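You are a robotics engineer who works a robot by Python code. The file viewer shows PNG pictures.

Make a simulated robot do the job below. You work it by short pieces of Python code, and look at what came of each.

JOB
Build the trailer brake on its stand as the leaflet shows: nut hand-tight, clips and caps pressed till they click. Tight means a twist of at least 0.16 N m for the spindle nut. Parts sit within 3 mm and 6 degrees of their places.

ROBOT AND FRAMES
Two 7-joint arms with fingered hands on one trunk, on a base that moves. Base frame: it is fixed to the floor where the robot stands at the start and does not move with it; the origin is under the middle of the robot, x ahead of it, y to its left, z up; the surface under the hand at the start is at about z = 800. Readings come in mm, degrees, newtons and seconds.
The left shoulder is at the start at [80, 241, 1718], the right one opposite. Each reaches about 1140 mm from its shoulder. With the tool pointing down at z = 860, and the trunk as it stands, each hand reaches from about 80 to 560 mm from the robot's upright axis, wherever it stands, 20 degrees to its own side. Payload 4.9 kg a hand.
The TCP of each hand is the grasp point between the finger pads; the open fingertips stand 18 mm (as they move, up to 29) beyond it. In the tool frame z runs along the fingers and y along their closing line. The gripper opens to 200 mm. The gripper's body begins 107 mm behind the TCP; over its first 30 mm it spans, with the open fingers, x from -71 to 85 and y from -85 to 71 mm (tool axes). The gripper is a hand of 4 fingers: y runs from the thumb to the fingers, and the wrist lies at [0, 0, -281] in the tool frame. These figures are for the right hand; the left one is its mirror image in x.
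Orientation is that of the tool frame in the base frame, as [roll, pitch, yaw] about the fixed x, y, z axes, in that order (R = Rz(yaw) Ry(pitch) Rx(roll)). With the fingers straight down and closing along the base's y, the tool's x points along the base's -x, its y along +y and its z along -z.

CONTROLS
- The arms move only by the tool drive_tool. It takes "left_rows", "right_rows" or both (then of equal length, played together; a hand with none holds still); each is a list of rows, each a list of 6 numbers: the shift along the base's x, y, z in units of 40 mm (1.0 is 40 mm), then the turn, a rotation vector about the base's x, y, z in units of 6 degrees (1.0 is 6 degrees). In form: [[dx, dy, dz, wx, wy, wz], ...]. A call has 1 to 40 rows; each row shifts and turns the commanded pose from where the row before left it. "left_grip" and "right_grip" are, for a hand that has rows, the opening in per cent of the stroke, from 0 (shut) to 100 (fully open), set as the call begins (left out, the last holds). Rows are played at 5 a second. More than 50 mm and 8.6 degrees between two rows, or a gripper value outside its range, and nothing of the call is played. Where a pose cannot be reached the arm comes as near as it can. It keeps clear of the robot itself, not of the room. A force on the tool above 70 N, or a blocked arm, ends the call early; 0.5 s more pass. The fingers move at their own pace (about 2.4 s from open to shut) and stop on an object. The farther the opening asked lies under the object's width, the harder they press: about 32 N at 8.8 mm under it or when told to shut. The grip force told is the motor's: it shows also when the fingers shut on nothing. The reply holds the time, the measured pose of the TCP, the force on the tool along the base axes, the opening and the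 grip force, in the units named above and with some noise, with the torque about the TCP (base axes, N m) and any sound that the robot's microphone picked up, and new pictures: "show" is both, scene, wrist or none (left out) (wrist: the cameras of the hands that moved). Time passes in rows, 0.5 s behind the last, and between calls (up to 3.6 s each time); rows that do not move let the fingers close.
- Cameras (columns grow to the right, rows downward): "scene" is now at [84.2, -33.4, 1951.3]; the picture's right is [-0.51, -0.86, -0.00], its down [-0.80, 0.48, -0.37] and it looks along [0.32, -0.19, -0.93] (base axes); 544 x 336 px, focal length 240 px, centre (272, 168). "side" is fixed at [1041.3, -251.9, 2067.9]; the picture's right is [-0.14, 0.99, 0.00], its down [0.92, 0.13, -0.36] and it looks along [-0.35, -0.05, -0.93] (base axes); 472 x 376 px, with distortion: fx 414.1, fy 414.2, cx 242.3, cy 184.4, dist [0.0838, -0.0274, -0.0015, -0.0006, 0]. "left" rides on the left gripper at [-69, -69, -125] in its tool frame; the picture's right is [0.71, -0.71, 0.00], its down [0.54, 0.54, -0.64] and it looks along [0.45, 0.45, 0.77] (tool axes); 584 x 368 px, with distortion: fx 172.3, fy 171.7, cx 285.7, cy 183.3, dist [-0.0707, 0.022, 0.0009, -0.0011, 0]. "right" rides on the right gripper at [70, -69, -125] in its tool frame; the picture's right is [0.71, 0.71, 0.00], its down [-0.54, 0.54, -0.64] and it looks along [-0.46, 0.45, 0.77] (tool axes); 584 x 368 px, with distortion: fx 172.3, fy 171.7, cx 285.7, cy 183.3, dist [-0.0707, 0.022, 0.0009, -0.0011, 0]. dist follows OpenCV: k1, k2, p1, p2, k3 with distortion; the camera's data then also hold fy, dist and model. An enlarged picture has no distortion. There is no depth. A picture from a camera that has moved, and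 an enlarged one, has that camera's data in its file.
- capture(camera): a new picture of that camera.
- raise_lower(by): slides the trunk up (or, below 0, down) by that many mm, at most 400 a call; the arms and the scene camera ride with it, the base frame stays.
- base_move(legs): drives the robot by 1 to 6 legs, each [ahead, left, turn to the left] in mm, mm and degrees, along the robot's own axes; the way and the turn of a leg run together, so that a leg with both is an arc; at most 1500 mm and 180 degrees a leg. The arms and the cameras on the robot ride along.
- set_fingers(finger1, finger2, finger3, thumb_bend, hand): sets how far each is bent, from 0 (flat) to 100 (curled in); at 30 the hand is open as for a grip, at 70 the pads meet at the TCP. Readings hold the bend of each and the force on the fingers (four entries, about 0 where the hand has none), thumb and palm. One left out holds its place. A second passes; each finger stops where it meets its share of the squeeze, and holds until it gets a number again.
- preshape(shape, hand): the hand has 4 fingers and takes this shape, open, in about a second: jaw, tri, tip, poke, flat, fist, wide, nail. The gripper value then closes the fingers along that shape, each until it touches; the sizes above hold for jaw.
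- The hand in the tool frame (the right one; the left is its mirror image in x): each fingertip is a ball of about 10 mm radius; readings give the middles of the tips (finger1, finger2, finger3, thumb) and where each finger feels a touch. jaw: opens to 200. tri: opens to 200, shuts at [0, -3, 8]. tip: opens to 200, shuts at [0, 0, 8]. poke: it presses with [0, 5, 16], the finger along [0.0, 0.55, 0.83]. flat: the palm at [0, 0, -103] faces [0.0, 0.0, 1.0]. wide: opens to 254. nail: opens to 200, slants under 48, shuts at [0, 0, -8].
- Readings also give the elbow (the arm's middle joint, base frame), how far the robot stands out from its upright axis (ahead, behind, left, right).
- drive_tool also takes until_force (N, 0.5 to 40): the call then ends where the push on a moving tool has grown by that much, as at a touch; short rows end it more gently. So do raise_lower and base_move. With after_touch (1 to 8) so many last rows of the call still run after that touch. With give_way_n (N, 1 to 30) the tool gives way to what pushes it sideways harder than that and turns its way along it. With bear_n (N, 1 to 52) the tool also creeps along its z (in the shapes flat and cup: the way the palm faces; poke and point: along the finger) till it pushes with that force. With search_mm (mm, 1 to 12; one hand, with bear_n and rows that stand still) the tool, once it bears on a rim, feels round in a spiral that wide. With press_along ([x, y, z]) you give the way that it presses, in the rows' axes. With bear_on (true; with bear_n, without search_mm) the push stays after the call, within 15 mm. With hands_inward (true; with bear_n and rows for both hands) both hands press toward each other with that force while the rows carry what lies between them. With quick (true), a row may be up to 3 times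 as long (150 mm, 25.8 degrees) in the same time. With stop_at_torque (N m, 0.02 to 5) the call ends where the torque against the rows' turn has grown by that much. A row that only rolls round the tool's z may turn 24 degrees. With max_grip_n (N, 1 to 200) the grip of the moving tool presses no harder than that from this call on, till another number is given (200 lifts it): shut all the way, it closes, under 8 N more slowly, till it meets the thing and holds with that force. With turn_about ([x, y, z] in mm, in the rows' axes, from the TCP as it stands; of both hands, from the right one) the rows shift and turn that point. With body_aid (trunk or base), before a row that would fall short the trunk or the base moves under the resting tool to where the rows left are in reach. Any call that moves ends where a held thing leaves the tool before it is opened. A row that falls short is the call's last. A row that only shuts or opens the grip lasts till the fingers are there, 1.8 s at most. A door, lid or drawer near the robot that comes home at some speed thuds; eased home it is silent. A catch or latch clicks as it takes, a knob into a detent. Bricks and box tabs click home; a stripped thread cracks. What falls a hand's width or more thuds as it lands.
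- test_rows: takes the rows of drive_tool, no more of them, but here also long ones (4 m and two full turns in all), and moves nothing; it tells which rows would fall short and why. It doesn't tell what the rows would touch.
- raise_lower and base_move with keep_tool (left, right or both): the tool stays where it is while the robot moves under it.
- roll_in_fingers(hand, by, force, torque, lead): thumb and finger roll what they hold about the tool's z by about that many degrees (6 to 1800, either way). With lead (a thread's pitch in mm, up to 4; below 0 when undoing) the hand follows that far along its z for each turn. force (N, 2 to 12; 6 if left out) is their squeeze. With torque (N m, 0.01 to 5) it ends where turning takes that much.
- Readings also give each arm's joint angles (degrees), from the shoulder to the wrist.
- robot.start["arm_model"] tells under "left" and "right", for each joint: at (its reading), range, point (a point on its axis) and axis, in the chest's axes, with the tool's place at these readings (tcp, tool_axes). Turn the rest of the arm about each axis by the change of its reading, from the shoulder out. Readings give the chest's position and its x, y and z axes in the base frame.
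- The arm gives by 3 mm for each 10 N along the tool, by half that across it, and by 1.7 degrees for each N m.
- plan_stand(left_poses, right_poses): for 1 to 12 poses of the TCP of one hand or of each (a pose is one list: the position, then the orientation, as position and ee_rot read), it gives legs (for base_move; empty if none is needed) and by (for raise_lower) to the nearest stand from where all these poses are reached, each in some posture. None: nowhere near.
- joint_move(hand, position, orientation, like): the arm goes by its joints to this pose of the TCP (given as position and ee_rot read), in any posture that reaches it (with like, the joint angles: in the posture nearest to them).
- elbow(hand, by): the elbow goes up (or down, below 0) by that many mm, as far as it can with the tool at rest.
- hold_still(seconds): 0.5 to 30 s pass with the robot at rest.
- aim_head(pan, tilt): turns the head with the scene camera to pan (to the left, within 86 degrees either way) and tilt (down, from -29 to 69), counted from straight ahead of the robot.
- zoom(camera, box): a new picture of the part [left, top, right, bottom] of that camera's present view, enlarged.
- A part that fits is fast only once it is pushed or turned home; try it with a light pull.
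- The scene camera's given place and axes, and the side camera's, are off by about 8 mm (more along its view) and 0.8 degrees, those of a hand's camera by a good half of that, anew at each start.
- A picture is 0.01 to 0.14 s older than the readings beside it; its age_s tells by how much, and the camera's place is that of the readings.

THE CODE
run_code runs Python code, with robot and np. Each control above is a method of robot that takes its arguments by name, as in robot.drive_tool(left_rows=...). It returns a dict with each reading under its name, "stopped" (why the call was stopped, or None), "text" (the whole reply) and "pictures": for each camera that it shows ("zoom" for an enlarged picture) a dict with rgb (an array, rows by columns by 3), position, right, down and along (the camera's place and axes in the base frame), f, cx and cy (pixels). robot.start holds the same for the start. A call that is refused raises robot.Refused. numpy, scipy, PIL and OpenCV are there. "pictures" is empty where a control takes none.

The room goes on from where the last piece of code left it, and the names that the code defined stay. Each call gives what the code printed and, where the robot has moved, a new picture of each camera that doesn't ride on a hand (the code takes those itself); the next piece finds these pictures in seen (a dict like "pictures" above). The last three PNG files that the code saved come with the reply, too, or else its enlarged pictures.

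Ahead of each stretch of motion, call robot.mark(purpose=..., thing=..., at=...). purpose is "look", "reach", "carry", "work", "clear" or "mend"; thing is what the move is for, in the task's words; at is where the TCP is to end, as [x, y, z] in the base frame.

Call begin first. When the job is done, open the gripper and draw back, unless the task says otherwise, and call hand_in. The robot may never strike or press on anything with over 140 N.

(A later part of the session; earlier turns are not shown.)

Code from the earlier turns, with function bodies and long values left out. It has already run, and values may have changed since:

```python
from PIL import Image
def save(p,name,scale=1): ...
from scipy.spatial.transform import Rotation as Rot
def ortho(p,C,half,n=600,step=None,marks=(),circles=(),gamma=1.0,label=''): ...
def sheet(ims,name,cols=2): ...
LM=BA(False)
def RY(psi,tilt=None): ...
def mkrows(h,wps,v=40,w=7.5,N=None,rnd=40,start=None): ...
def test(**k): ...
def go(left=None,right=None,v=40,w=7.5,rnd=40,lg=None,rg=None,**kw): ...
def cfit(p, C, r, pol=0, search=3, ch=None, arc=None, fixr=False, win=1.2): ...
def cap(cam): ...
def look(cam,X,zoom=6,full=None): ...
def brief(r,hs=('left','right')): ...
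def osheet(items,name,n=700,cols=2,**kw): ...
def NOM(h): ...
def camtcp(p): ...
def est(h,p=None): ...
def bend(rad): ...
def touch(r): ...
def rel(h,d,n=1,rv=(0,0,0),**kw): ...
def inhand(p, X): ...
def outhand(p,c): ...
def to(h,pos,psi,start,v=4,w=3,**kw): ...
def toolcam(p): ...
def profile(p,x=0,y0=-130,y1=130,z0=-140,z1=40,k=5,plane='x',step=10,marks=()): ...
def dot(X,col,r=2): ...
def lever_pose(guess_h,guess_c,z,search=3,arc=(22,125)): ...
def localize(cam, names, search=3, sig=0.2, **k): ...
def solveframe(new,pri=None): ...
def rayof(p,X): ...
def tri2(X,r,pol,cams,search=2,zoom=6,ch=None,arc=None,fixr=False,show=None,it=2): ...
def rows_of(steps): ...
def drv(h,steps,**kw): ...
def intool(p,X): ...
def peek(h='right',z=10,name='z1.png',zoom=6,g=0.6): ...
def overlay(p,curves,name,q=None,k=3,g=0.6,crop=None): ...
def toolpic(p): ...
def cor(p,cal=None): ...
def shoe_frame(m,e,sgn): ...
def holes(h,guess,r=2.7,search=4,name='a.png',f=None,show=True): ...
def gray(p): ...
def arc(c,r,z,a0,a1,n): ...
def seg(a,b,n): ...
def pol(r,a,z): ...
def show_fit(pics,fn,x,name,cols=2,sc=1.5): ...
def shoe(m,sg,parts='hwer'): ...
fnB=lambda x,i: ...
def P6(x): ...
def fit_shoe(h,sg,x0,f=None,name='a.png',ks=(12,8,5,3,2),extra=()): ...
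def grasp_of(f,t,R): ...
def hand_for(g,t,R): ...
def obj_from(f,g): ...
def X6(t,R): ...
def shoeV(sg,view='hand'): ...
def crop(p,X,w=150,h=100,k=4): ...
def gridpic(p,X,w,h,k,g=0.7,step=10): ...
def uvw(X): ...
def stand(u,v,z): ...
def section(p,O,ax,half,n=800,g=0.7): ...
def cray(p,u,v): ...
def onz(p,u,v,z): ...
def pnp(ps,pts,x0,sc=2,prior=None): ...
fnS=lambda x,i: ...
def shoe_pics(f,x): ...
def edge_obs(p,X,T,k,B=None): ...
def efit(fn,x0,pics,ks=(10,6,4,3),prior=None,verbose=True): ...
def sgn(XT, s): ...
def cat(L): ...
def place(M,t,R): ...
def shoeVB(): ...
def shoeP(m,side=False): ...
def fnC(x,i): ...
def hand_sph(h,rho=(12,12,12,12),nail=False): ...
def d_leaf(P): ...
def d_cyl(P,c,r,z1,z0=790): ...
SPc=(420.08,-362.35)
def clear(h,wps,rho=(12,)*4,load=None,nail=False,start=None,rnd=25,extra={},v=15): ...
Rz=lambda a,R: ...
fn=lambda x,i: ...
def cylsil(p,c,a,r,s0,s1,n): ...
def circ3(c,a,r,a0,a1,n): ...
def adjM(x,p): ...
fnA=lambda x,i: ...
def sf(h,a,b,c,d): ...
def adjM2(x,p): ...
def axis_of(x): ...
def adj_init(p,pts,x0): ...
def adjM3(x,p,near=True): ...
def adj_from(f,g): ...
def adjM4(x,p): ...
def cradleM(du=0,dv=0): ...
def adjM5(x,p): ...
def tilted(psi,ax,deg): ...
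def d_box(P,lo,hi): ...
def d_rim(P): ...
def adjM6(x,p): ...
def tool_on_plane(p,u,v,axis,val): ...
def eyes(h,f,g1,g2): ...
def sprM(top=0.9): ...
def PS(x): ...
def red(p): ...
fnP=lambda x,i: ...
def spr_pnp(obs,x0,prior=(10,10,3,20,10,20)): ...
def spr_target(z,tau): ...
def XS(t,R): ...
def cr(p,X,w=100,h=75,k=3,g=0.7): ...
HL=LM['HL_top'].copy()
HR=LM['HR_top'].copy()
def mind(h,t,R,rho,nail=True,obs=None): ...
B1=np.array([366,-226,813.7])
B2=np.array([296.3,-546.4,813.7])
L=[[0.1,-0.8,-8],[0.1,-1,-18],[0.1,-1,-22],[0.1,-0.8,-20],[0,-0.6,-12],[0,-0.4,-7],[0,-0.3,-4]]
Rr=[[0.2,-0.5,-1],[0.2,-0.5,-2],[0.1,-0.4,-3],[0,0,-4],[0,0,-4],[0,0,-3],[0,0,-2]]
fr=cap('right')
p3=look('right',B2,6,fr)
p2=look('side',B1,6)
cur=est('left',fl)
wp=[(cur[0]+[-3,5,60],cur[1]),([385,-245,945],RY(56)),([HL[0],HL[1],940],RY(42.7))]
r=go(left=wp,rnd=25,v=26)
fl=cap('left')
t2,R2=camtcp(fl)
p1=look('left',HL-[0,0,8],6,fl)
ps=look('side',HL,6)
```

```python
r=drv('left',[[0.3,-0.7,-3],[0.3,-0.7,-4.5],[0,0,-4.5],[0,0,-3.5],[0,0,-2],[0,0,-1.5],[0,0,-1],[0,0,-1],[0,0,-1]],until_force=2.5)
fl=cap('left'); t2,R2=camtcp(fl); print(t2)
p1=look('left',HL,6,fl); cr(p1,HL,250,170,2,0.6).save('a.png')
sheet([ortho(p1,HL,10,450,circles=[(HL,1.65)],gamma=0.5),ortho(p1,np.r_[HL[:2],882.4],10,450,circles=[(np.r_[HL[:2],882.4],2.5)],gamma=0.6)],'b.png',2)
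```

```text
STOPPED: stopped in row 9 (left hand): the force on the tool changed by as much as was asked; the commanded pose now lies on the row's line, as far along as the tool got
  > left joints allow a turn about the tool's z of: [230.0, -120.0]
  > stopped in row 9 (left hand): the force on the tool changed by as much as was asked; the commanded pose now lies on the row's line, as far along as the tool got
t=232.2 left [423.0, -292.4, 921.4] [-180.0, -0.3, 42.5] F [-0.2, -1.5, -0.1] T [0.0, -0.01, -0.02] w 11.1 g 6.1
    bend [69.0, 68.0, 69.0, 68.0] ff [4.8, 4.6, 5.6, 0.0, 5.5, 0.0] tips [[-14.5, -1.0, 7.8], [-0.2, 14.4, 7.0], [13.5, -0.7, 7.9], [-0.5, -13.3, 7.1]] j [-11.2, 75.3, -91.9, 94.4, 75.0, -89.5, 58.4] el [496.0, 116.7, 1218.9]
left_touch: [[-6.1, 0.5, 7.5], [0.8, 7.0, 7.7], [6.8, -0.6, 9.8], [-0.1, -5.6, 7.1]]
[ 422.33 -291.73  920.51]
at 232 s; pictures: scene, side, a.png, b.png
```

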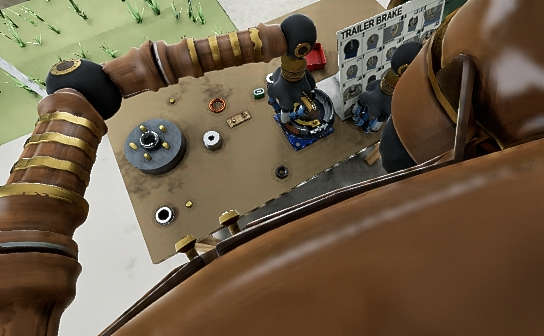

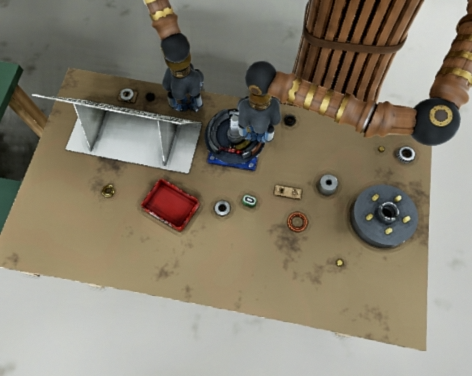

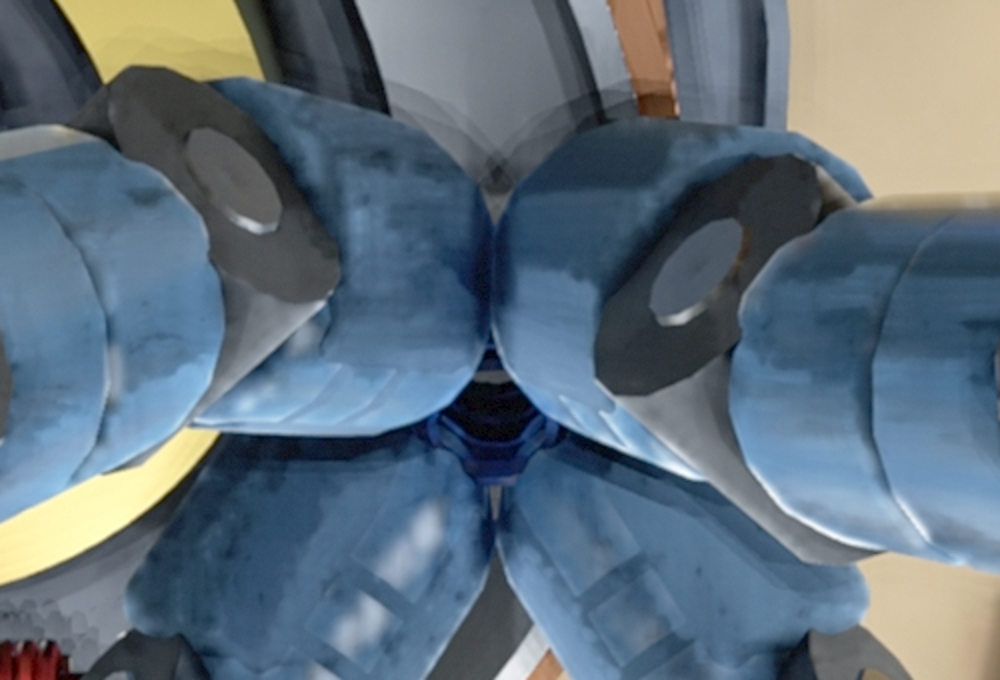

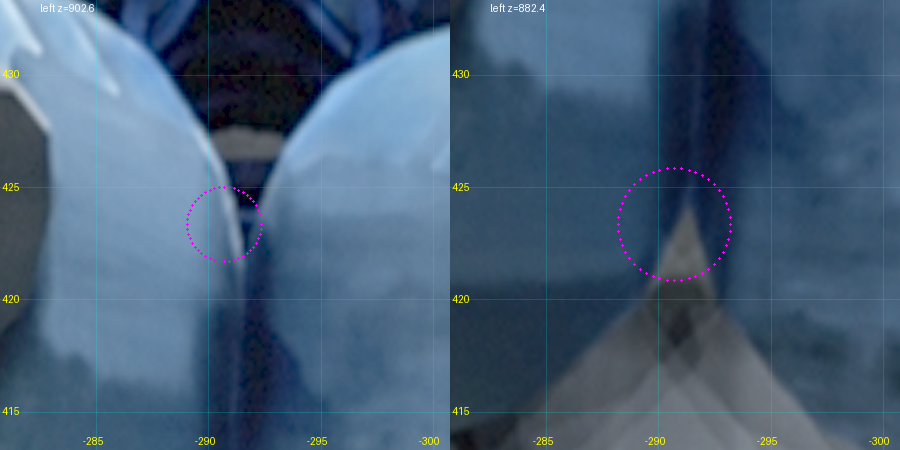

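```python
r=drv('left',[[0,0,0]]*2,left_grip=9,max_grip_n=200)
fl=cap('left'); p1=look('left',HL-[0,0,8],6,fl); cr(p1,HL-[0,0,8],250,170,2,0.6).save('a.png')
G1=LM['gold1'].copy(); G2=LM['gold2'].copy()
p2=look('side',G2,6); p3=look('scene',G2,6); p4=look('side',G1,6); p5=look('scene',G1,6)
osheet([(p2,G2,14),(p3,G2,14),(p4,G1,14),(p5,G1,14)],'b.png',n=400,circles=[(G1,7.5),(G2,7.5)])
```

```text
> left joints allow a turn about the tool's z of: [230.0, -120.0]
t=233.5 left [424.4, -291.7, 921.3] [-180.0, -0.3, 42.5] F [-0.2, 0.1, 1.2] T [0.02, 0.02, 0.0] w 17.4 g 0.1
    bend [67.0, 67.0, 67.0, 66.0] ff [0.1, 0.1, 1.1, 0.0, 0.0, 0.1] tips [[-16.8, 0.1, 8.3], [0.9, 18.3, 8.2], [16.7, 0.1, 6.8], [-0.2, -16.6, 7.5]] j [-11.1, 75.2, -92.0, 94.5, 74.9, -89.5, 58.4] el [496.3, 117.1, 1215.6]
left_touch: [-, -, [14.5, -0.1, 19.9], -]
at 234 s; pictures: scene, side, a.png, b.png
```

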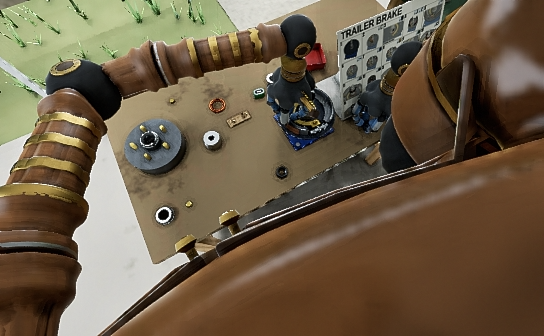

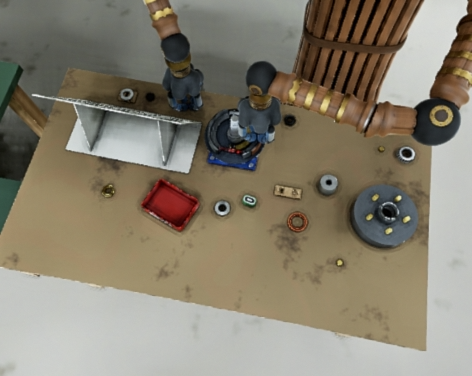

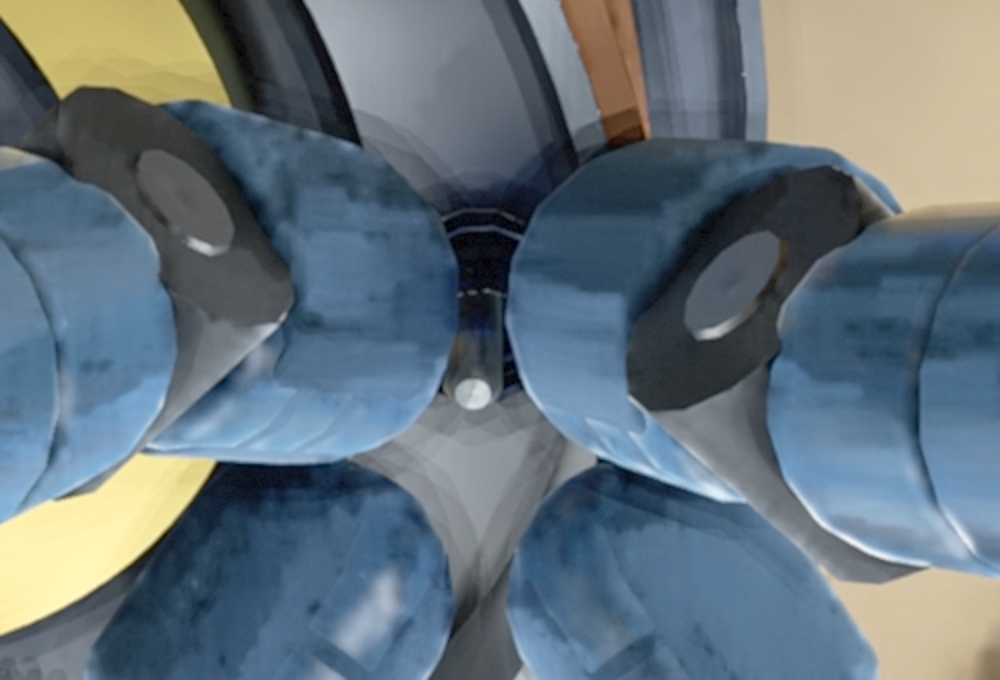

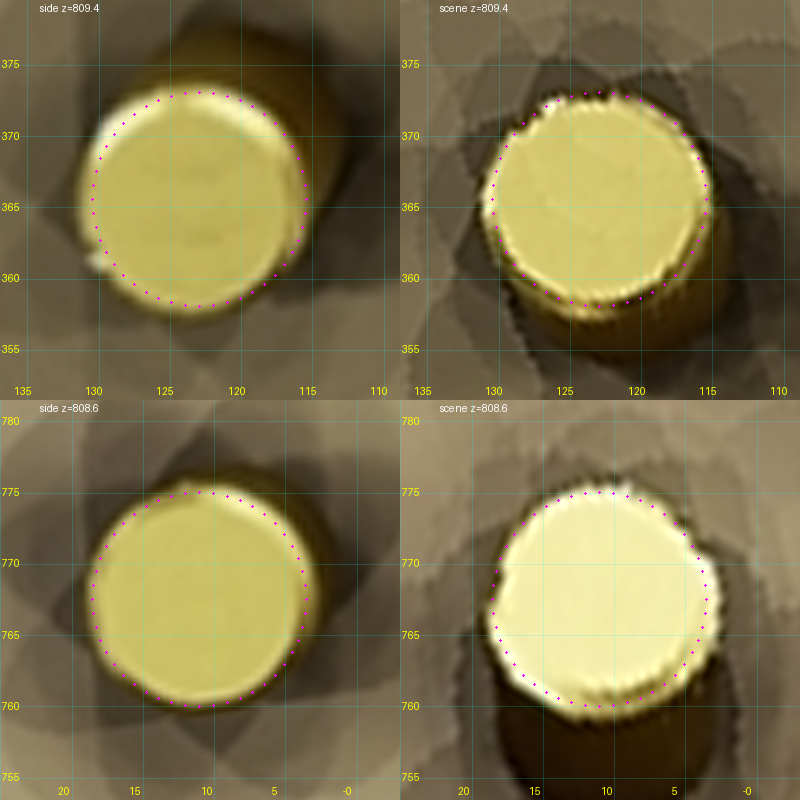

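```python
robot.mark(purpose='clear',thing='left blue spring (right hand reaches for the right one)',at=[390,-120,930])
cl=est('left'); crr=est('right')
wpL=[(cl[0]+[0,3,25],cl[1]),([390,-120,930],RY(60))]
rowsL=mkrows('left',wpL,34,7,rnd=15,start=cl); N=len(rowsL)
rowsR=rows_of([[-0.8/N,0,-10.3/N]]*N)
r=brief(robot.drive_tool(left_rows=rowsL,right_rows=rowsR))
robot.mark(purpose='reach',thing='right blue hold-down spring',at=[296,-546,820])
r=drv('right',[[0,0,-0.8]]*4+[[0,0,0.4]],until_force=2,after_touch=1)
r=drv('right',[[0,0,0]]*3,right_grip=0,max_grip_n=6)
fr=cap('right'); print(camtcp(fr)[0]); p1=look('right',B2,6,fr); cr(p1,B2,250,170,2,0.7).save('a.png')
ps=look('side',HL-[0,0,10],6); pf=look('scene',HL-[0,0,10],6); sheet([cr(ps,HL-[0,0,10],60,45,5),cr(pf,HL-[0,0,10],60,45,5)],'b.png',2)
```

```text
> left joints allow a turn about the tool's z of: [260.0, -100.0]
  > right joints allow a turn about the tool's z of: [190.0, -160.0]
t=235.7 left [390.5, -120.3, 928.5] [-179.8, 0.5, 60.1] F [-0.5, 0.1, -0.1] T [0.0, 0.01, -0.02] w 17.5 g 0.0
    bend [66.0, 67.0, 66.0, 66.0] ff [0.0, 0.0, 0.1, 0.0, 0.0, 0.1] tips [[-18.1, -0.4, 7.4], [0.1, 19.0, 8.4], [18.9, -0.1, 7.7], [0.1, -18.1, 8.3]] j [10.8, 72.5, -96.3, 122.0, 72.0, -93.5, 81.6] el [504.9, 279.6, 1194.0]
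t=235.7 right [295.1, -547.1, 823.1] [179.8, -0.2, 144.9] F [0.3, 0.8, 0.7] T [-0.02, -0.04, 0.01] w 19.3 g 0.1
    bend [66.0, 66.0, 66.0, 66.0] ff [0.0, 0.0, 0.0, 0.1, 0.0, 0.1] tips [[19.2, 0.3, 7.6], [0.2, 19.0, 7.6], [-18.7, 0.0, 7.6], [-0.2, -19.2, 7.8]] j [98.7, 103.0, -137.7, 130.2, 66.1, -45.8, -19.6] el [39.3, -683.7, 1405.1]
STOPPED: stopped in row 5 (right hand): the force on the tool changed by as much as was asked; the commanded pose now lies on the row's line, as far along as the tool got
  > right joints allow a turn about the tool's z of: [190.0, -160.0]
  > stopped in row 5 (right hand): the force on the tool changed by as much as was asked; the commanded pose now lies on the row's line, as far along as the tool got
t=237.2 right [296.1, -547.5, 819.6] [179.8, -0.2, 144.9] F [1.2, 0.2, 0.7] T [0.0, -0.01, 0.02] w 19.3 g 0.1
    bend [66.0, 66.0, 66.0, 66.0] ff [0.2, 0.0, 0.0, 0.0, 0.7, 0.0] tips [[19.2, 0.3, 7.6], [0.2, 19.0, 7.6], [-18.7, 0.0, 7.6], [-0.2, -19.2, 7.8]] j [98.6, 102.6, -137.9, 129.9, 65.8, -45.8, -19.5] el [42.3, -683.8, 1397.8]
right_touch: [-, -, -, [-3.5, -20.3, 18.9]]
  > right joints allow a turn about the tool's z of: [190.0, -160.0]
t=238.9 right [296.3, -547.4, 819.3] [179.9, -0.2, 144.9] F [-0.5, -1.1, 2.8] T [-0.05, 0.01, 0.02] w 9.7 g 6.0
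    bend [69.0, 69.0, 68.0, 68.0] ff [5.2, 6.2, 5.0, 0.1, 7.2, 0.0] tips [[13.5, -0.3, 8.6], [-0.4, 13.7, 7.9], [-15.2, 0.7, 7.4], [0.1, -15.0, 8.6]] j [98.6, 102.5, -137.9, 129.8, 65.8, -45.9, -19.5] el [42.1, -684.3, 1400.2]
right_touch: [[5.7, 0.4, 9.4], [-1.3, 7.0, 9.1], [-6.8, -1.6, 8.5], [0.4, -8.6, 11.0]]
[ 294.56 -546.17  819.11]
at 239 s; pictures: scene, side, a.png, b.png
```

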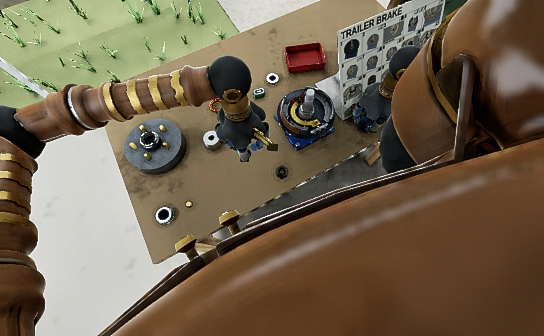

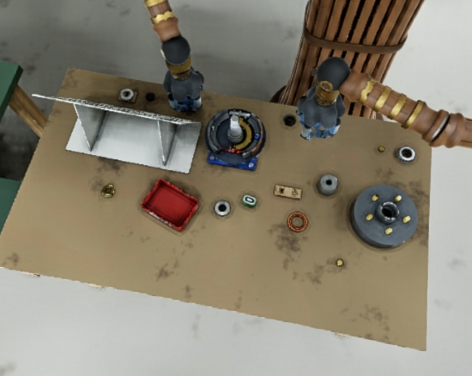

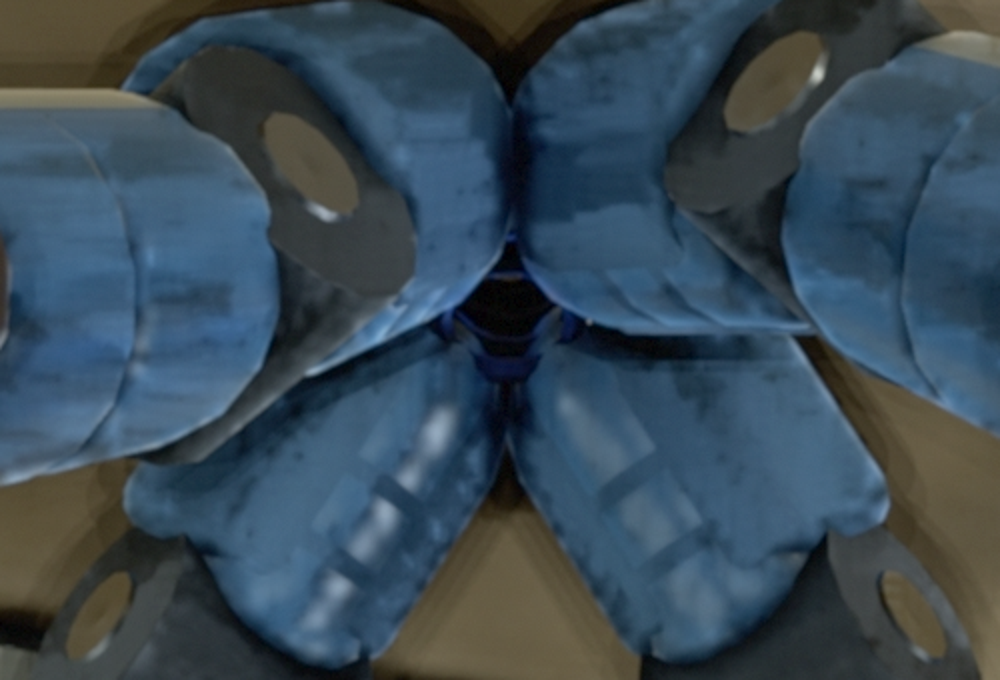

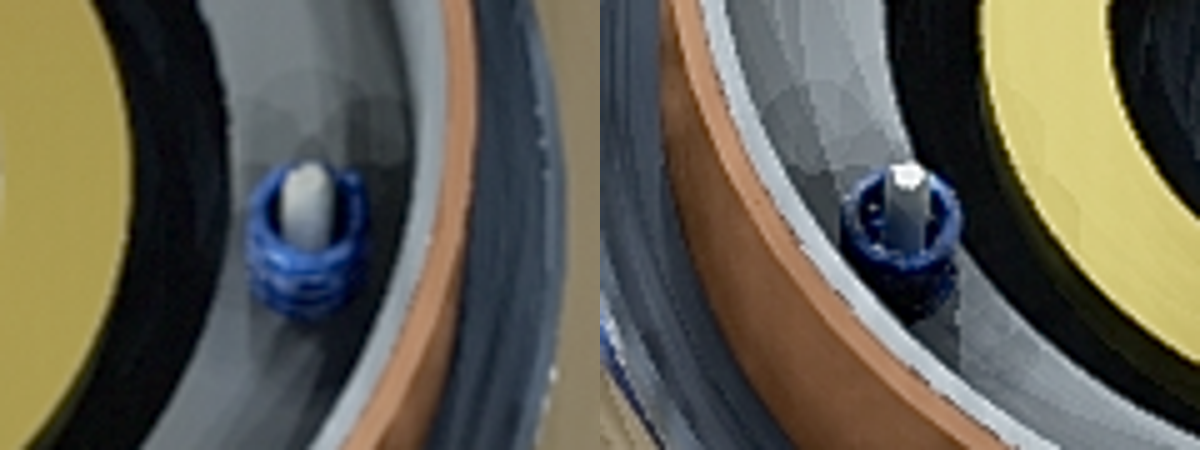

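```python
crr=est('right',fr)
wpR=[(crr[0]+[0,3,60],crr[1]),([330,-470,945],RY(145)),([HR[0],HR[1],941],RY(145))]
clear('right',wpR,rho=(14,)*4,start=crr,rnd=25,extra={'plate':lambda P:d_cyl(P,SPc,99.5,871.5,864)})
G2=np.array([365.5,123.1,809.4])
r=brief(robot.preshape(shape='nail',hand='left'),['left'])
robot.mark(purpose='carry',thing='right blue hold-down spring (left hand reaches for a gold cap)',at=[417.5,-434.2,921])
wpL=[([370,90,890],RY(65)),([G2[0],G2[1],835],RY(65))]
test(left=wpL,right=wpR,rnd=25,v=24)
r=go(left=wpL,right=wpR,rnd=25,v=24,lg=13); touch(r)
fr=cap('right'); t2,R2=camtcp(fr); print(t2)
p1=look('right',HR-[0,0,8],6,fr); cr(p1,HR-[0,0,8],250,170,2,0.7).save('a.png')
fl=cap('left'); print(camtcp(fl)[0]); p2=look('left',G2,6,fl)
sheet([ortho(p1,np.r_[HR[:2],882.4],10,450,circles=[(HR,1.65),(np.r_[HR[:2],882.4],2.5)],gamma=0.6),ortho(p2,G2,14,450,circles=[(G2,8)])],'b.png',2)
```

```text
('hand', 'leaf') 13.8 tcp [ 406. -439.  942.] pt [-56.   0. -50.]
('hand', 'spindle') 11.7 tcp [ 406. -439.  942.] pt [  0.  56. -50.]
('hand', 'shoes') 20.2 tcp [ 417. -434.  941.] pt [  0. -14.   8.]
('hand', 'pins') 19.5 tcp [ 406. -439.  942.] pt [ 0. 14.  8.]
('hand', 'plate') 50.5 tcp [ 417. -434.  941.] pt [14.  0.  8.]
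t=239.8 left [390.5, -120.4, 928.7] [-179.8, 0.5, 60.1] F [0.2, -0.4, 0.6] T [0.03, -0.01, 0.02] w 191.0 g 0.0
    bend [0.0, 31.0, 0.0, 32.0] ff [0.1, 0.0, 0.1, 0.0, 0.0, 0.1] tips [[-142.7, -0.2, -9.0], [0.0, 107.3, 9.3], [141.4, 0.0, -8.7], [0.2, -108.2, 9.3]] j [10.8, 72.5, -96.3, 122.0, 72.0, -93.5, 81.6] el [504.9, 279.6, 1194.0]
14 rows: every row is in reach
left fingertips at the last pose, as now bent (base frame): [[304.0, -7.0, 847.0], [464.0, 77.0, 826.0], [426.0, 253.0, 847.0], [265.0, 170.0, 827.0]]
right fingertips at the last pose, as now bent (base frame): [[407.0, -427.0, 933.0], [426.0, -423.0, 933.0], [430.0, -443.0, 933.0], [410.0, -446.0, 933.0]]
  > left joints allow a turn about the tool's z of: [280.0, -120.0]
  > right joints allow a turn about the tool's z of: [180.0, -160.0]
t=243.2 left [366.5, 122.4, 836.3] [179.9, 0.2, 64.8] F [-0.4, -0.4, 0.4] T [0.02, 0.03, 0.0] w 27.6 g 0.0
    bend [0.0, 71.0, 0.0, 59.0] ff [0.0, 0.0, 0.0, 0.0, 0.0, 0.1] tips [[-145.9, 0.2, -12.6], [0.2, 23.0, -8.0], [146.5, 1.0, -12.4], [0.8, -24.4, -7.9]] j [48.4, 73.2, -121.3, 139.7, 55.2, -84.0, 72.8] el [387.5, 532.7, 1180.4]
t=243.2 right [417.2, -434.3, 941.9] [179.9, 0.0, 144.9] F [-0.3, -0.7, -0.3] T [-0.01, 0.0, 0.0] w 9.5 g 5.4
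    bend [69.0, 68.0, 68.0, 68.0] ff [4.7, 5.0, 4.6, 0.0, 5.1, 0.0] tips [[12.9, -1.3, 7.8], [-0.4, 13.7, 7.9], [-15.2, 0.7, 7.4], [0.1, -15.0, 8.6]] j [84.7, 107.4, -118.5, 135.8, 81.9, -57.8, -5.9] el [154.5, -666.4, 1450.8]
right_touch: [[5.6, 0.5, 8.5], [-0.5, 7.4, 8.4], [-6.9, -1.0, 8.1], [0.9, -6.0, 7.8]]
[ 416.14 -432.95  941.51]
[365.67 122.05 837.18]
at 243 s; pictures: scene, side, a.png, b.png
```

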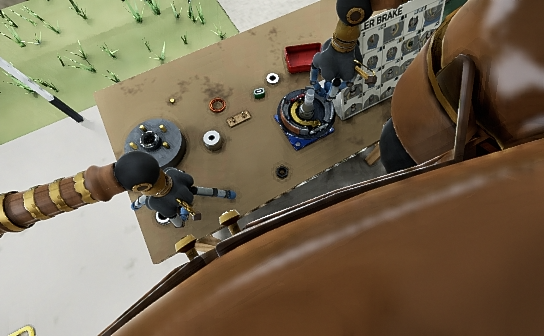

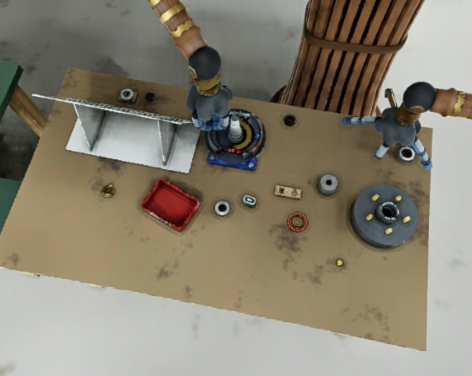

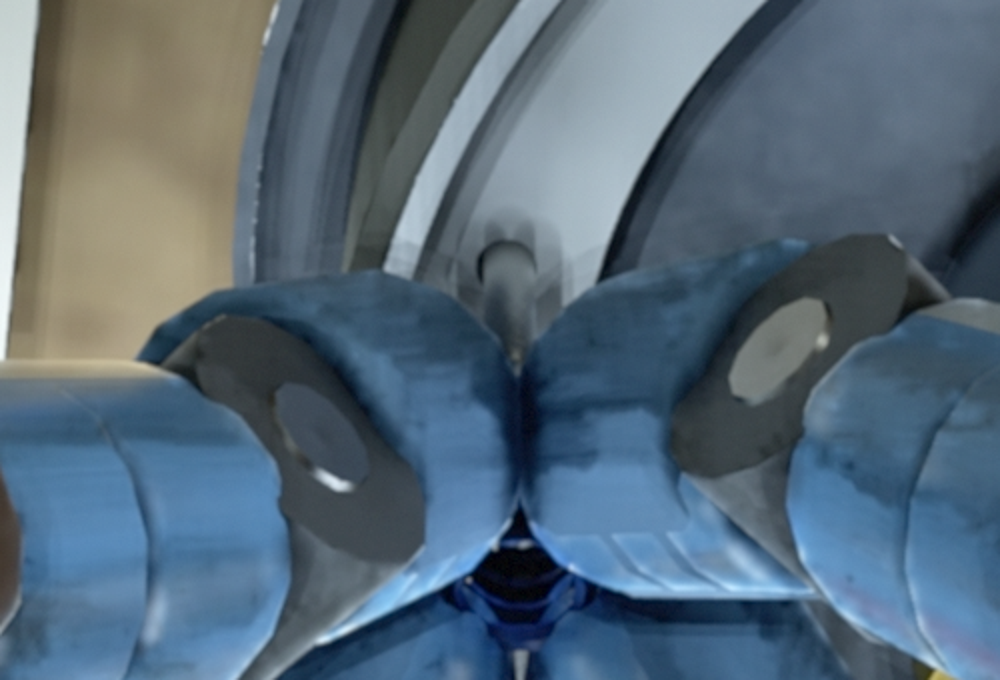

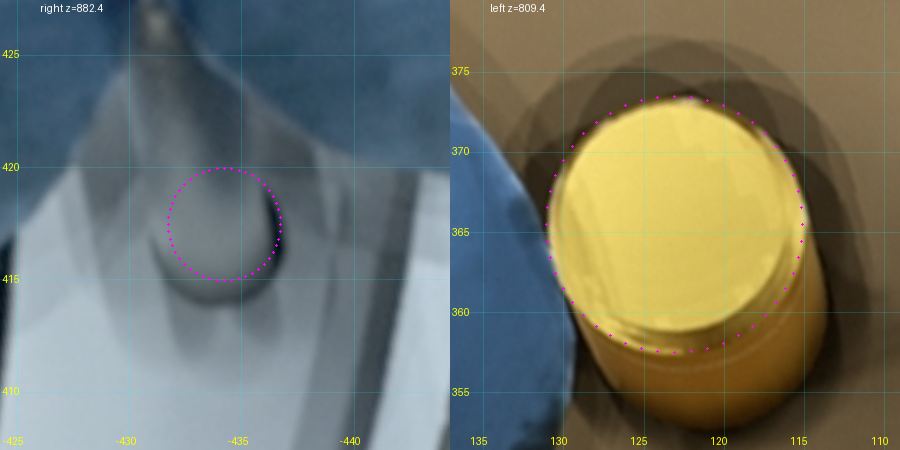

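```python
Rr=[[0.2,-0.15,-3.5],[0.2,-0.15,-4.5],[0,0,-4.5],[0,0,-3.5],[0,0,-2],[0,0,-1.5],[0,0,-1],[0,0,-1],[0,0,-1],[0,0,-1]]
L=[[0.1,0.5,-4],[0.1,0.6,-4.8],[0,0,-4.8],[0,0,-4.8],[0,0,-4.5],[0,0,-4],[0,0,-3],[0,0,-1.5],[0,0,0],[0,0,0]]
r=brief(robot.drive_tool(left_rows=rows_of(L),right_rows=rows_of(Rr),until_force=2.5)); touch(r)
fr=cap('right'); print(camtcp(fr)[0])
if abs(camtcp(fr)[0][2]-921)<2.5:
    r=drv('right',[[0,0,0]]*2,right_grip=9,max_grip_n=200)
fr=cap('right'); p1=look('right',HR-[0,0,8],6,fr); cr(p1,HR-[0,0,8],250,170,2,0.6).save('a.png')
fl=cap('left'); print(camtcp(fl)[0]); p2=look('left',G2,6,fl); C,rr,e=cfit(p2,G2,6.9,-1,2); print(C,rr,e,intool(p2,C)); cr(p2,G2,250,170,2,1).save('b.png')
```

```text
STOPPED: stopped in row 7 (right hand): the force on the tool changed by as much as was asked; the commanded pose now lies on the row's line, as far along as the tool got
  > left joints allow a turn about the tool's z of: [270.0, -130.0]
  > right joints allow a turn about the tool's z of: [180.0, -170.0]
  > stopped in row 7 (right hand): the force on the tool changed by as much as was asked; the commanded pose now lies on the row's line, as far along as the tool got
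t=245.1 left [367.1, 124.5, 812.2] [179.9, 0.1, 64.8] F [-0.6, -0.4, 0.0] T [0.0, 0.02, 0.0] w 25.8 g 0.0
    bend [0.0, 71.0, 0.0, 60.0] ff [0.0, 0.0, 0.0, 0.0, 0.1, 0.1] tips [[-147.4, 0.0, -14.1], [0.4, 21.9, -8.4], [146.5, 1.0, -12.4], [0.2, -23.1, -8.5]] j [49.0, 71.7, -124.3, 137.5, 52.1, -82.4, 71.8] el [380.5, 532.4, 1172.9]
t=245.1 right [420.2, -434.0, 923.6] [179.8, 0.1, 144.9] F [0.5, 0.0, 1.3] T [-0.01, 0.01, -0.01] w 10.1 g 6.0
    bend [69.0, 69.0, 68.0, 68.0] ff [4.8, 5.6, 5.1, 0.0, 5.7, 0.1] tips [[12.5, 0.5, 7.5], [-0.4, 13.7, 7.9], [-15.2, 0.7, 7.4], [0.1, -15.0, 8.6]] j [83.5, 105.3, -120.9, 134.7, 78.8, -57.3, -4.7] el [165.2, -671.5, 1432.0]
right_touch: [[5.6, -0.5, 7.3], [-0.5, 7.0, 8.4], [-6.0, 0.4, 8.8], [0.6, -6.7, 8.0]]
[ 418.19 -432.36  923.69]
[365.02 123.89 811.68]
[364.99 122.14 809.4 ] 7.072612153327044 0.078135682651055 [-1.6   0.72  2.28]
at 245 s; pictures: scene, side, a.png, b.png
```

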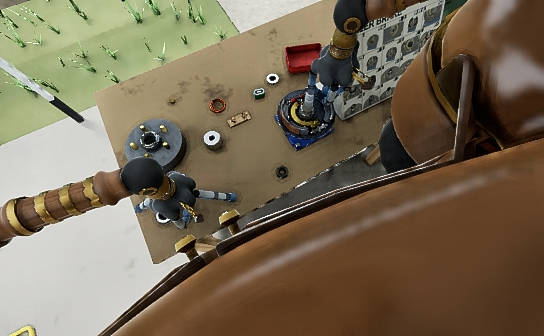

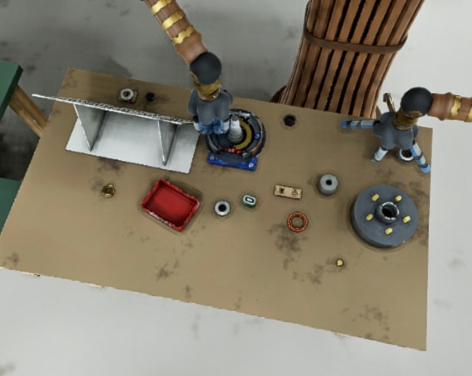

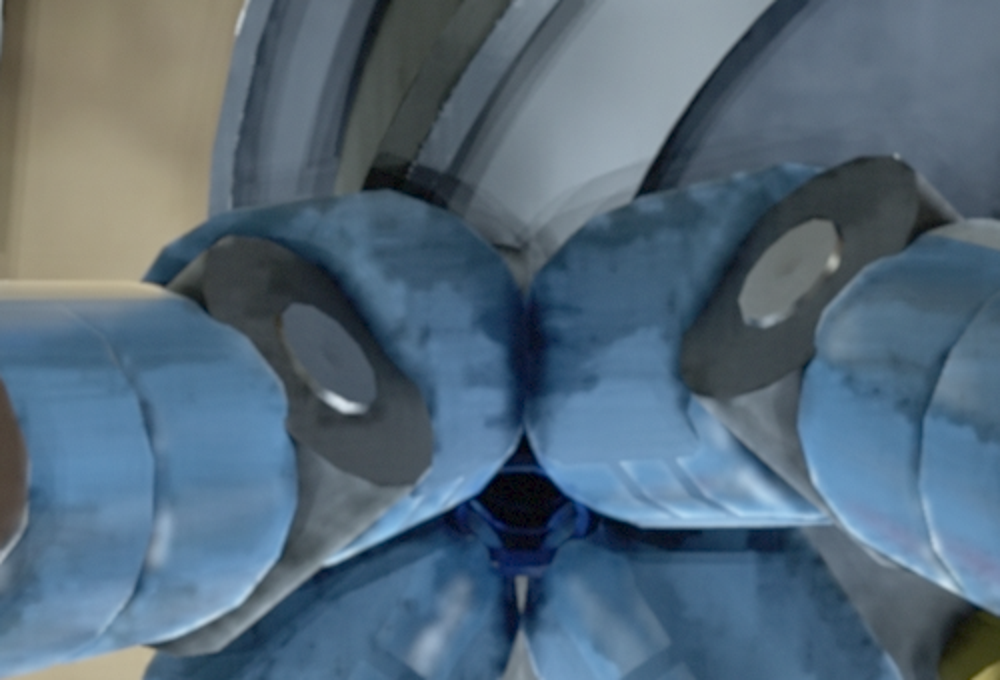

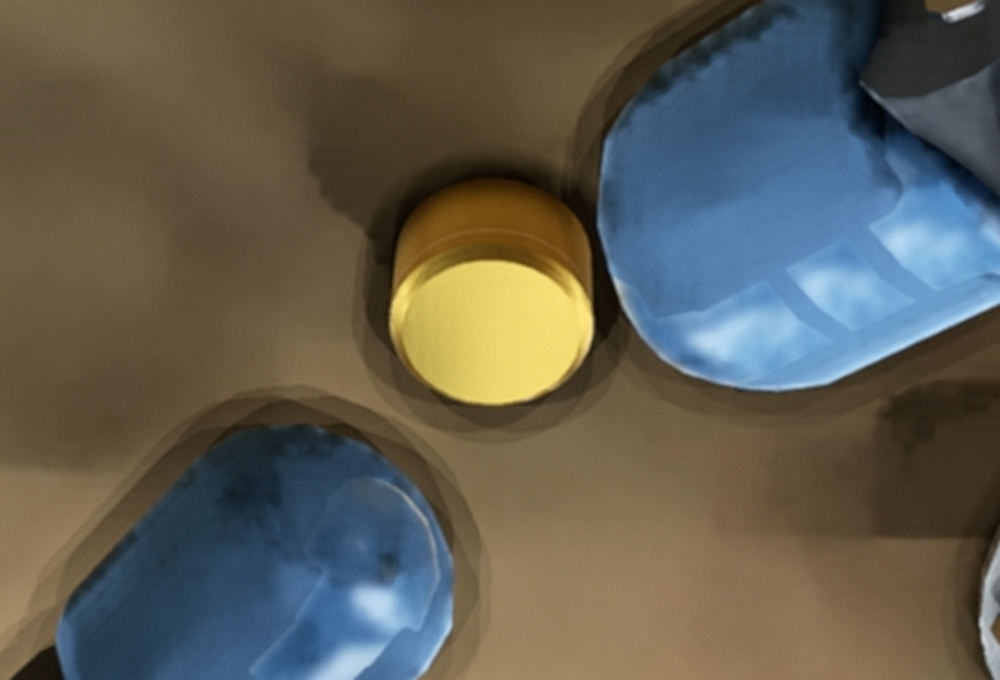

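```python
def stand_edges():
    L=[]
    for (cx,cy,a,sg) in ((420.4,-361.75,87.4,-1),(420.36,-362.46,-92.05,1)):
        M_=cat([arc((0,0),82.2,19.4,-61,61,50),arc((0,0),85,19.4,-61,61,50),arc((0,0),62.6,0,-61,61,50),seg(pol(62.6,62.1,0),pol(78,62.1,0),8),seg(pol(62.6,-62.1,0),pol(78,-62.1,0),8)])
        L.append(place(M_,np.array([cx,cy,882.4]),Rot.from_euler('z',a,degrees=True)))
    return cat(L)
STE=stand_edges()
def loc_stand(h,f=None,pts=None,name='a.png',extra=None,ks=(8,6,4,3,2),zoom=3):
    f=f or cap(h); M_=STE if extra is None else cat([STE,extra])
    ps_=[look(h,q,zoom,f) for q in pts]
    fn=lambda x,i:(M_[0]+x[:3],)+M_[1:]
    x=efit(fn,[0,0,0],ps_,ks=ks,prior=[2,2,1.5]); show_fit(ps_,fn,x,name,cols=1,sc=2)
    t,R=camtcp(f); print('hand true',t-x); return t-x,R
fr=cap('right'); save(fr,'b.png',2)
tt,_=loc_stand('right',fr,[stand(-45,-50,890),stand(-30,45,890)])
```

```text
efit [-0.11 -0.26  0.97] med px 0.27 n 304
hand true [ 418.3  -432.1   922.72]
at 245 s; pictures: b.png, a.png
```

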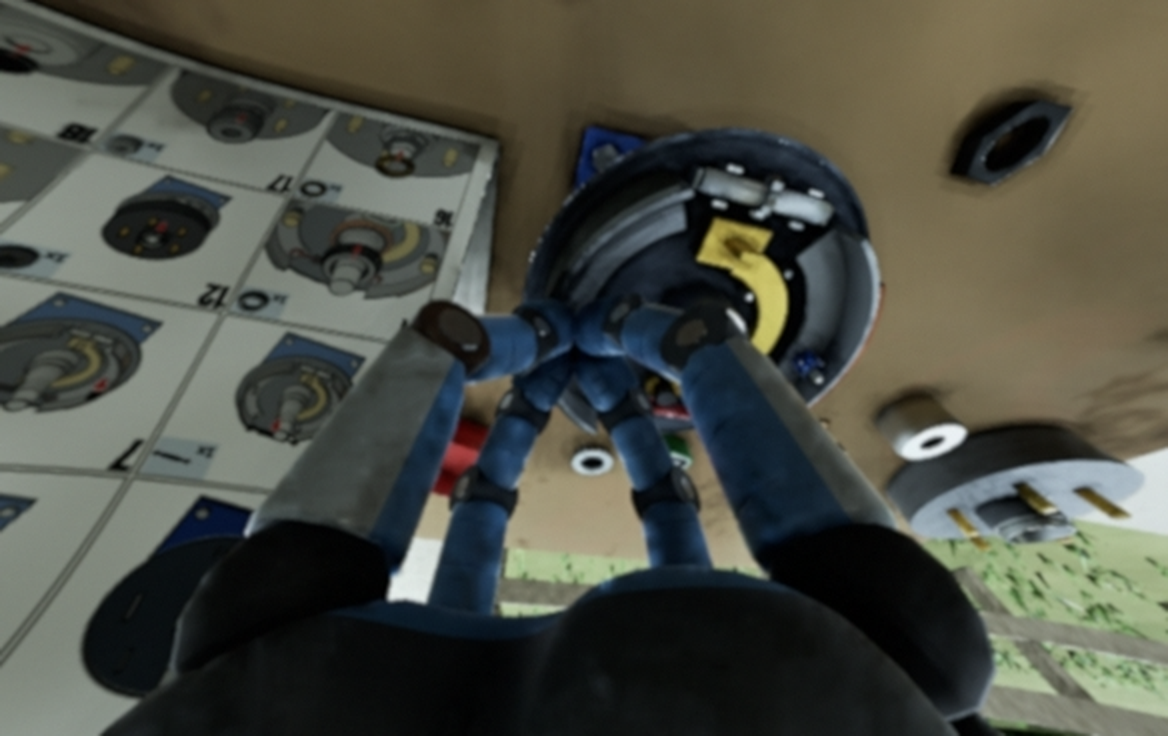

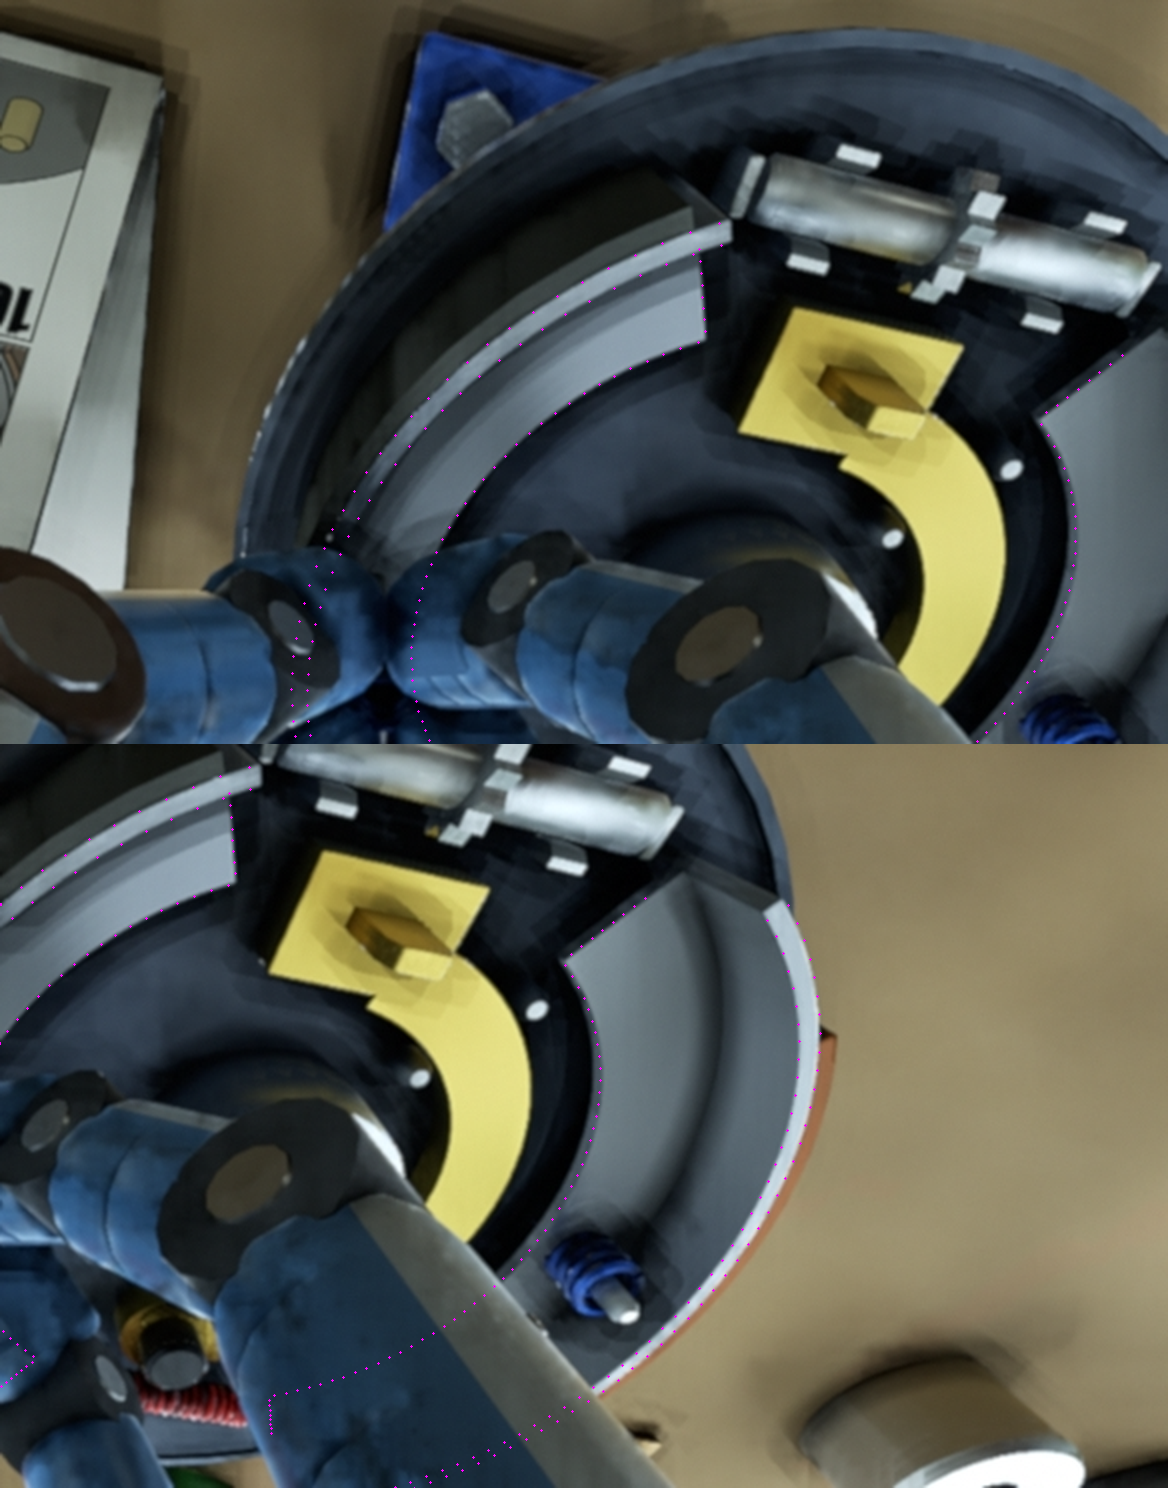

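```python
import inspect
f=cap('right'); t,R=camtcp(f); print(t)
a=look('right',HR,4,f); b=look('side',HR,6); c=look('scene',HR,6)
ims=[Image.fromarray(x['rgb']).resize((800,int(800*x['rgb'].shape[0]/x['rgb'].shape[1]))) for x in (a,b,c,f)]
sheet(ims,'a.png')
```

```text
[ 418.19 -432.36  923.69]
at 245 s; pictures: a.png
```

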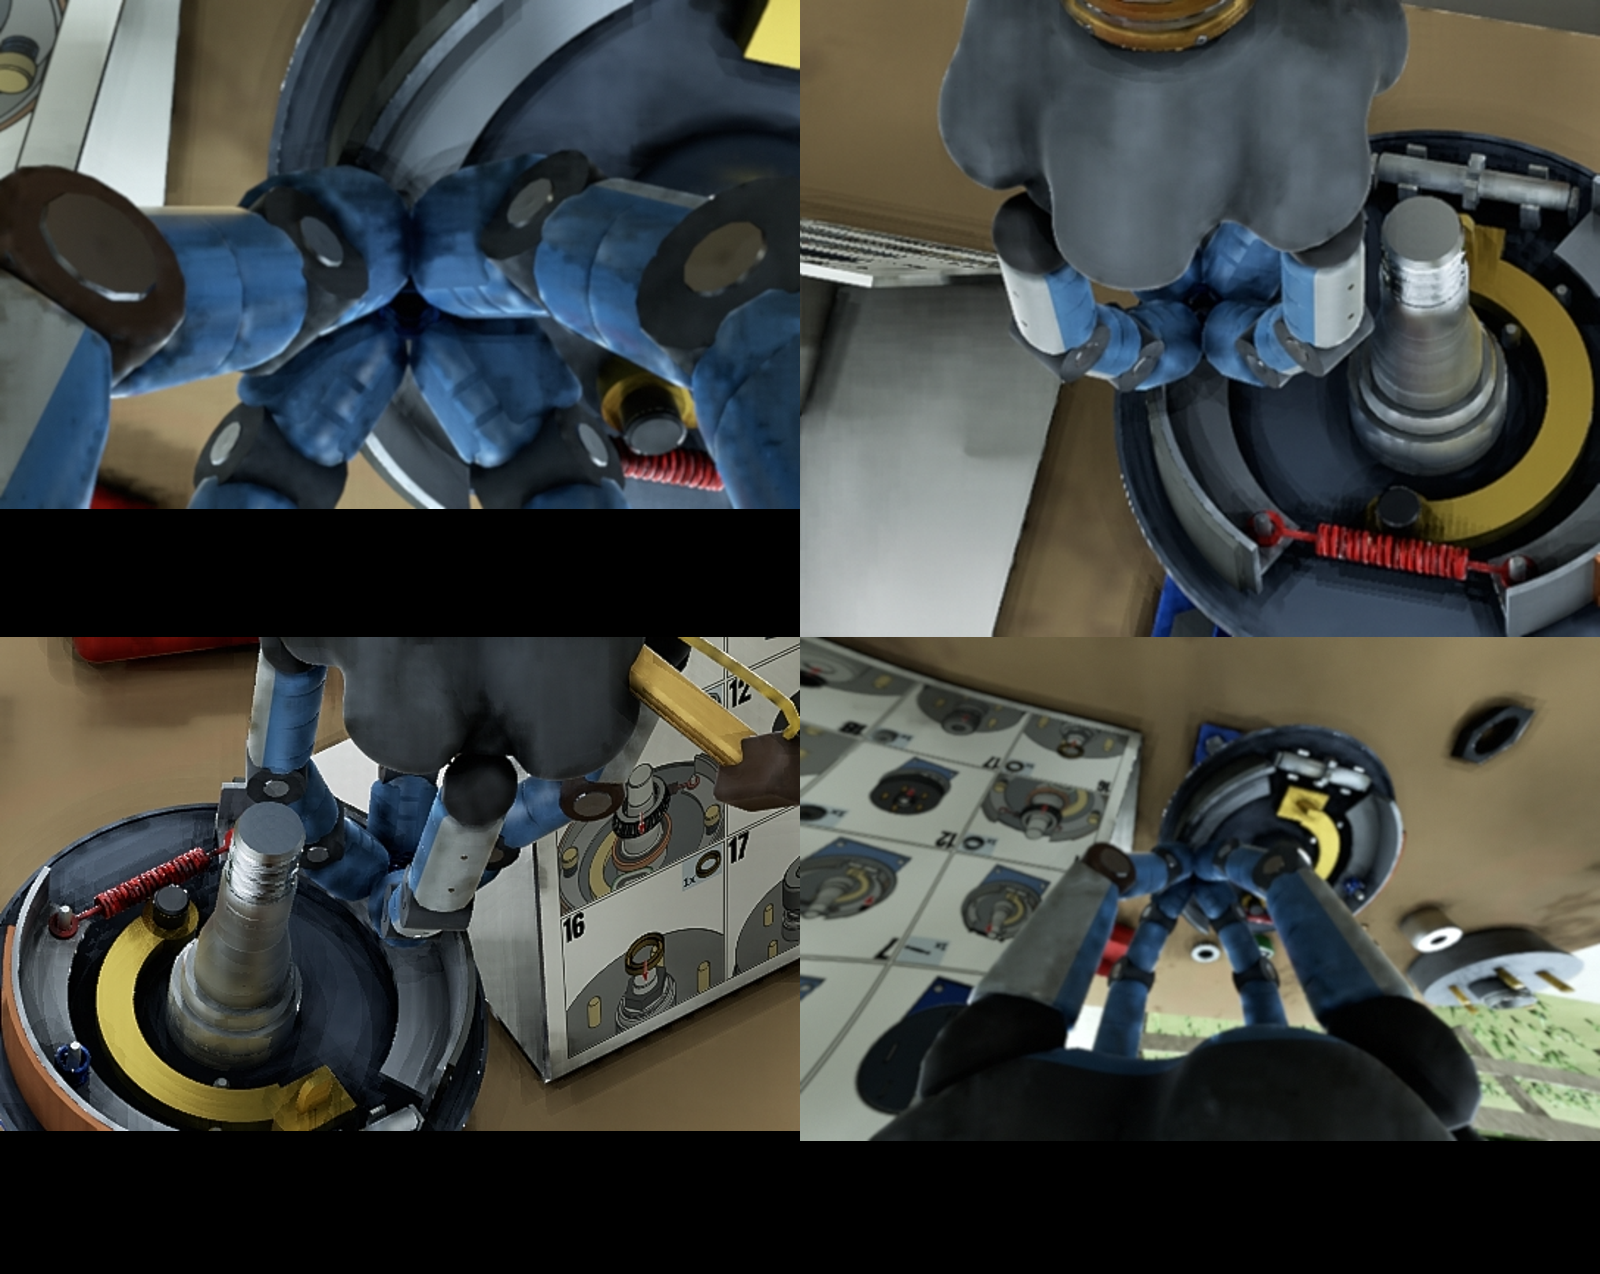

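```python
robot.mark(purpose='carry',thing='blue hold-down spring',at=[417.1,-433.7,921])
r=drv('right',[[-0.6,-0.8,0.5],[-0.6,-0.8,0.2],[0,0,-0.8],[0,0,-0.8],[0,0,-0.8]],until_force=3)
f=cap('right'); print(camtcp(f)[0])
a=look('right',HR,6,f); b=look('side',HR,6); c=look('scene',HR,6)
sheet([cr(a,HR+[0,0,12],120,90,3),cr(b,HR+[0,0,12],120,90,3),cr(c,HR+[0,0,12],120,90,3)],'a.png')
```

```text
> right joints allow a turn about the tool's z of: [200.0, -170.0]
t=246.4 right [417.3, -435.6, 919.5] [179.8, 0.1, 144.9] F [-0.7, -0.9, 0.7] T [0.0, -0.01, -0.03] w 9.6 g 5.6
    bend [69.0, 68.0, 68.0, 68.0] ff [4.6, 5.5, 4.9, 0.1, 7.6, 0.1] tips [[14.2, 0.2, 7.6], [1.2, 15.3, 7.9], [-14.3, 1.2, 8.5], [-0.2, -13.6, 8.3]] j [83.8, 105.3, -121.1, 134.6, 78.6, -57.2, -5.0] el [159.3, -670.9, 1430.0]
right_touch: [[6.3, -0.2, 7.8], [0.5, 6.7, 7.9], [-7.1, 0.2, 8.7], [0.6, -7.4, 10.7]]
[ 416.88 -433.86  921.49]
at 246 s; pictures: scene, side, a.png
```

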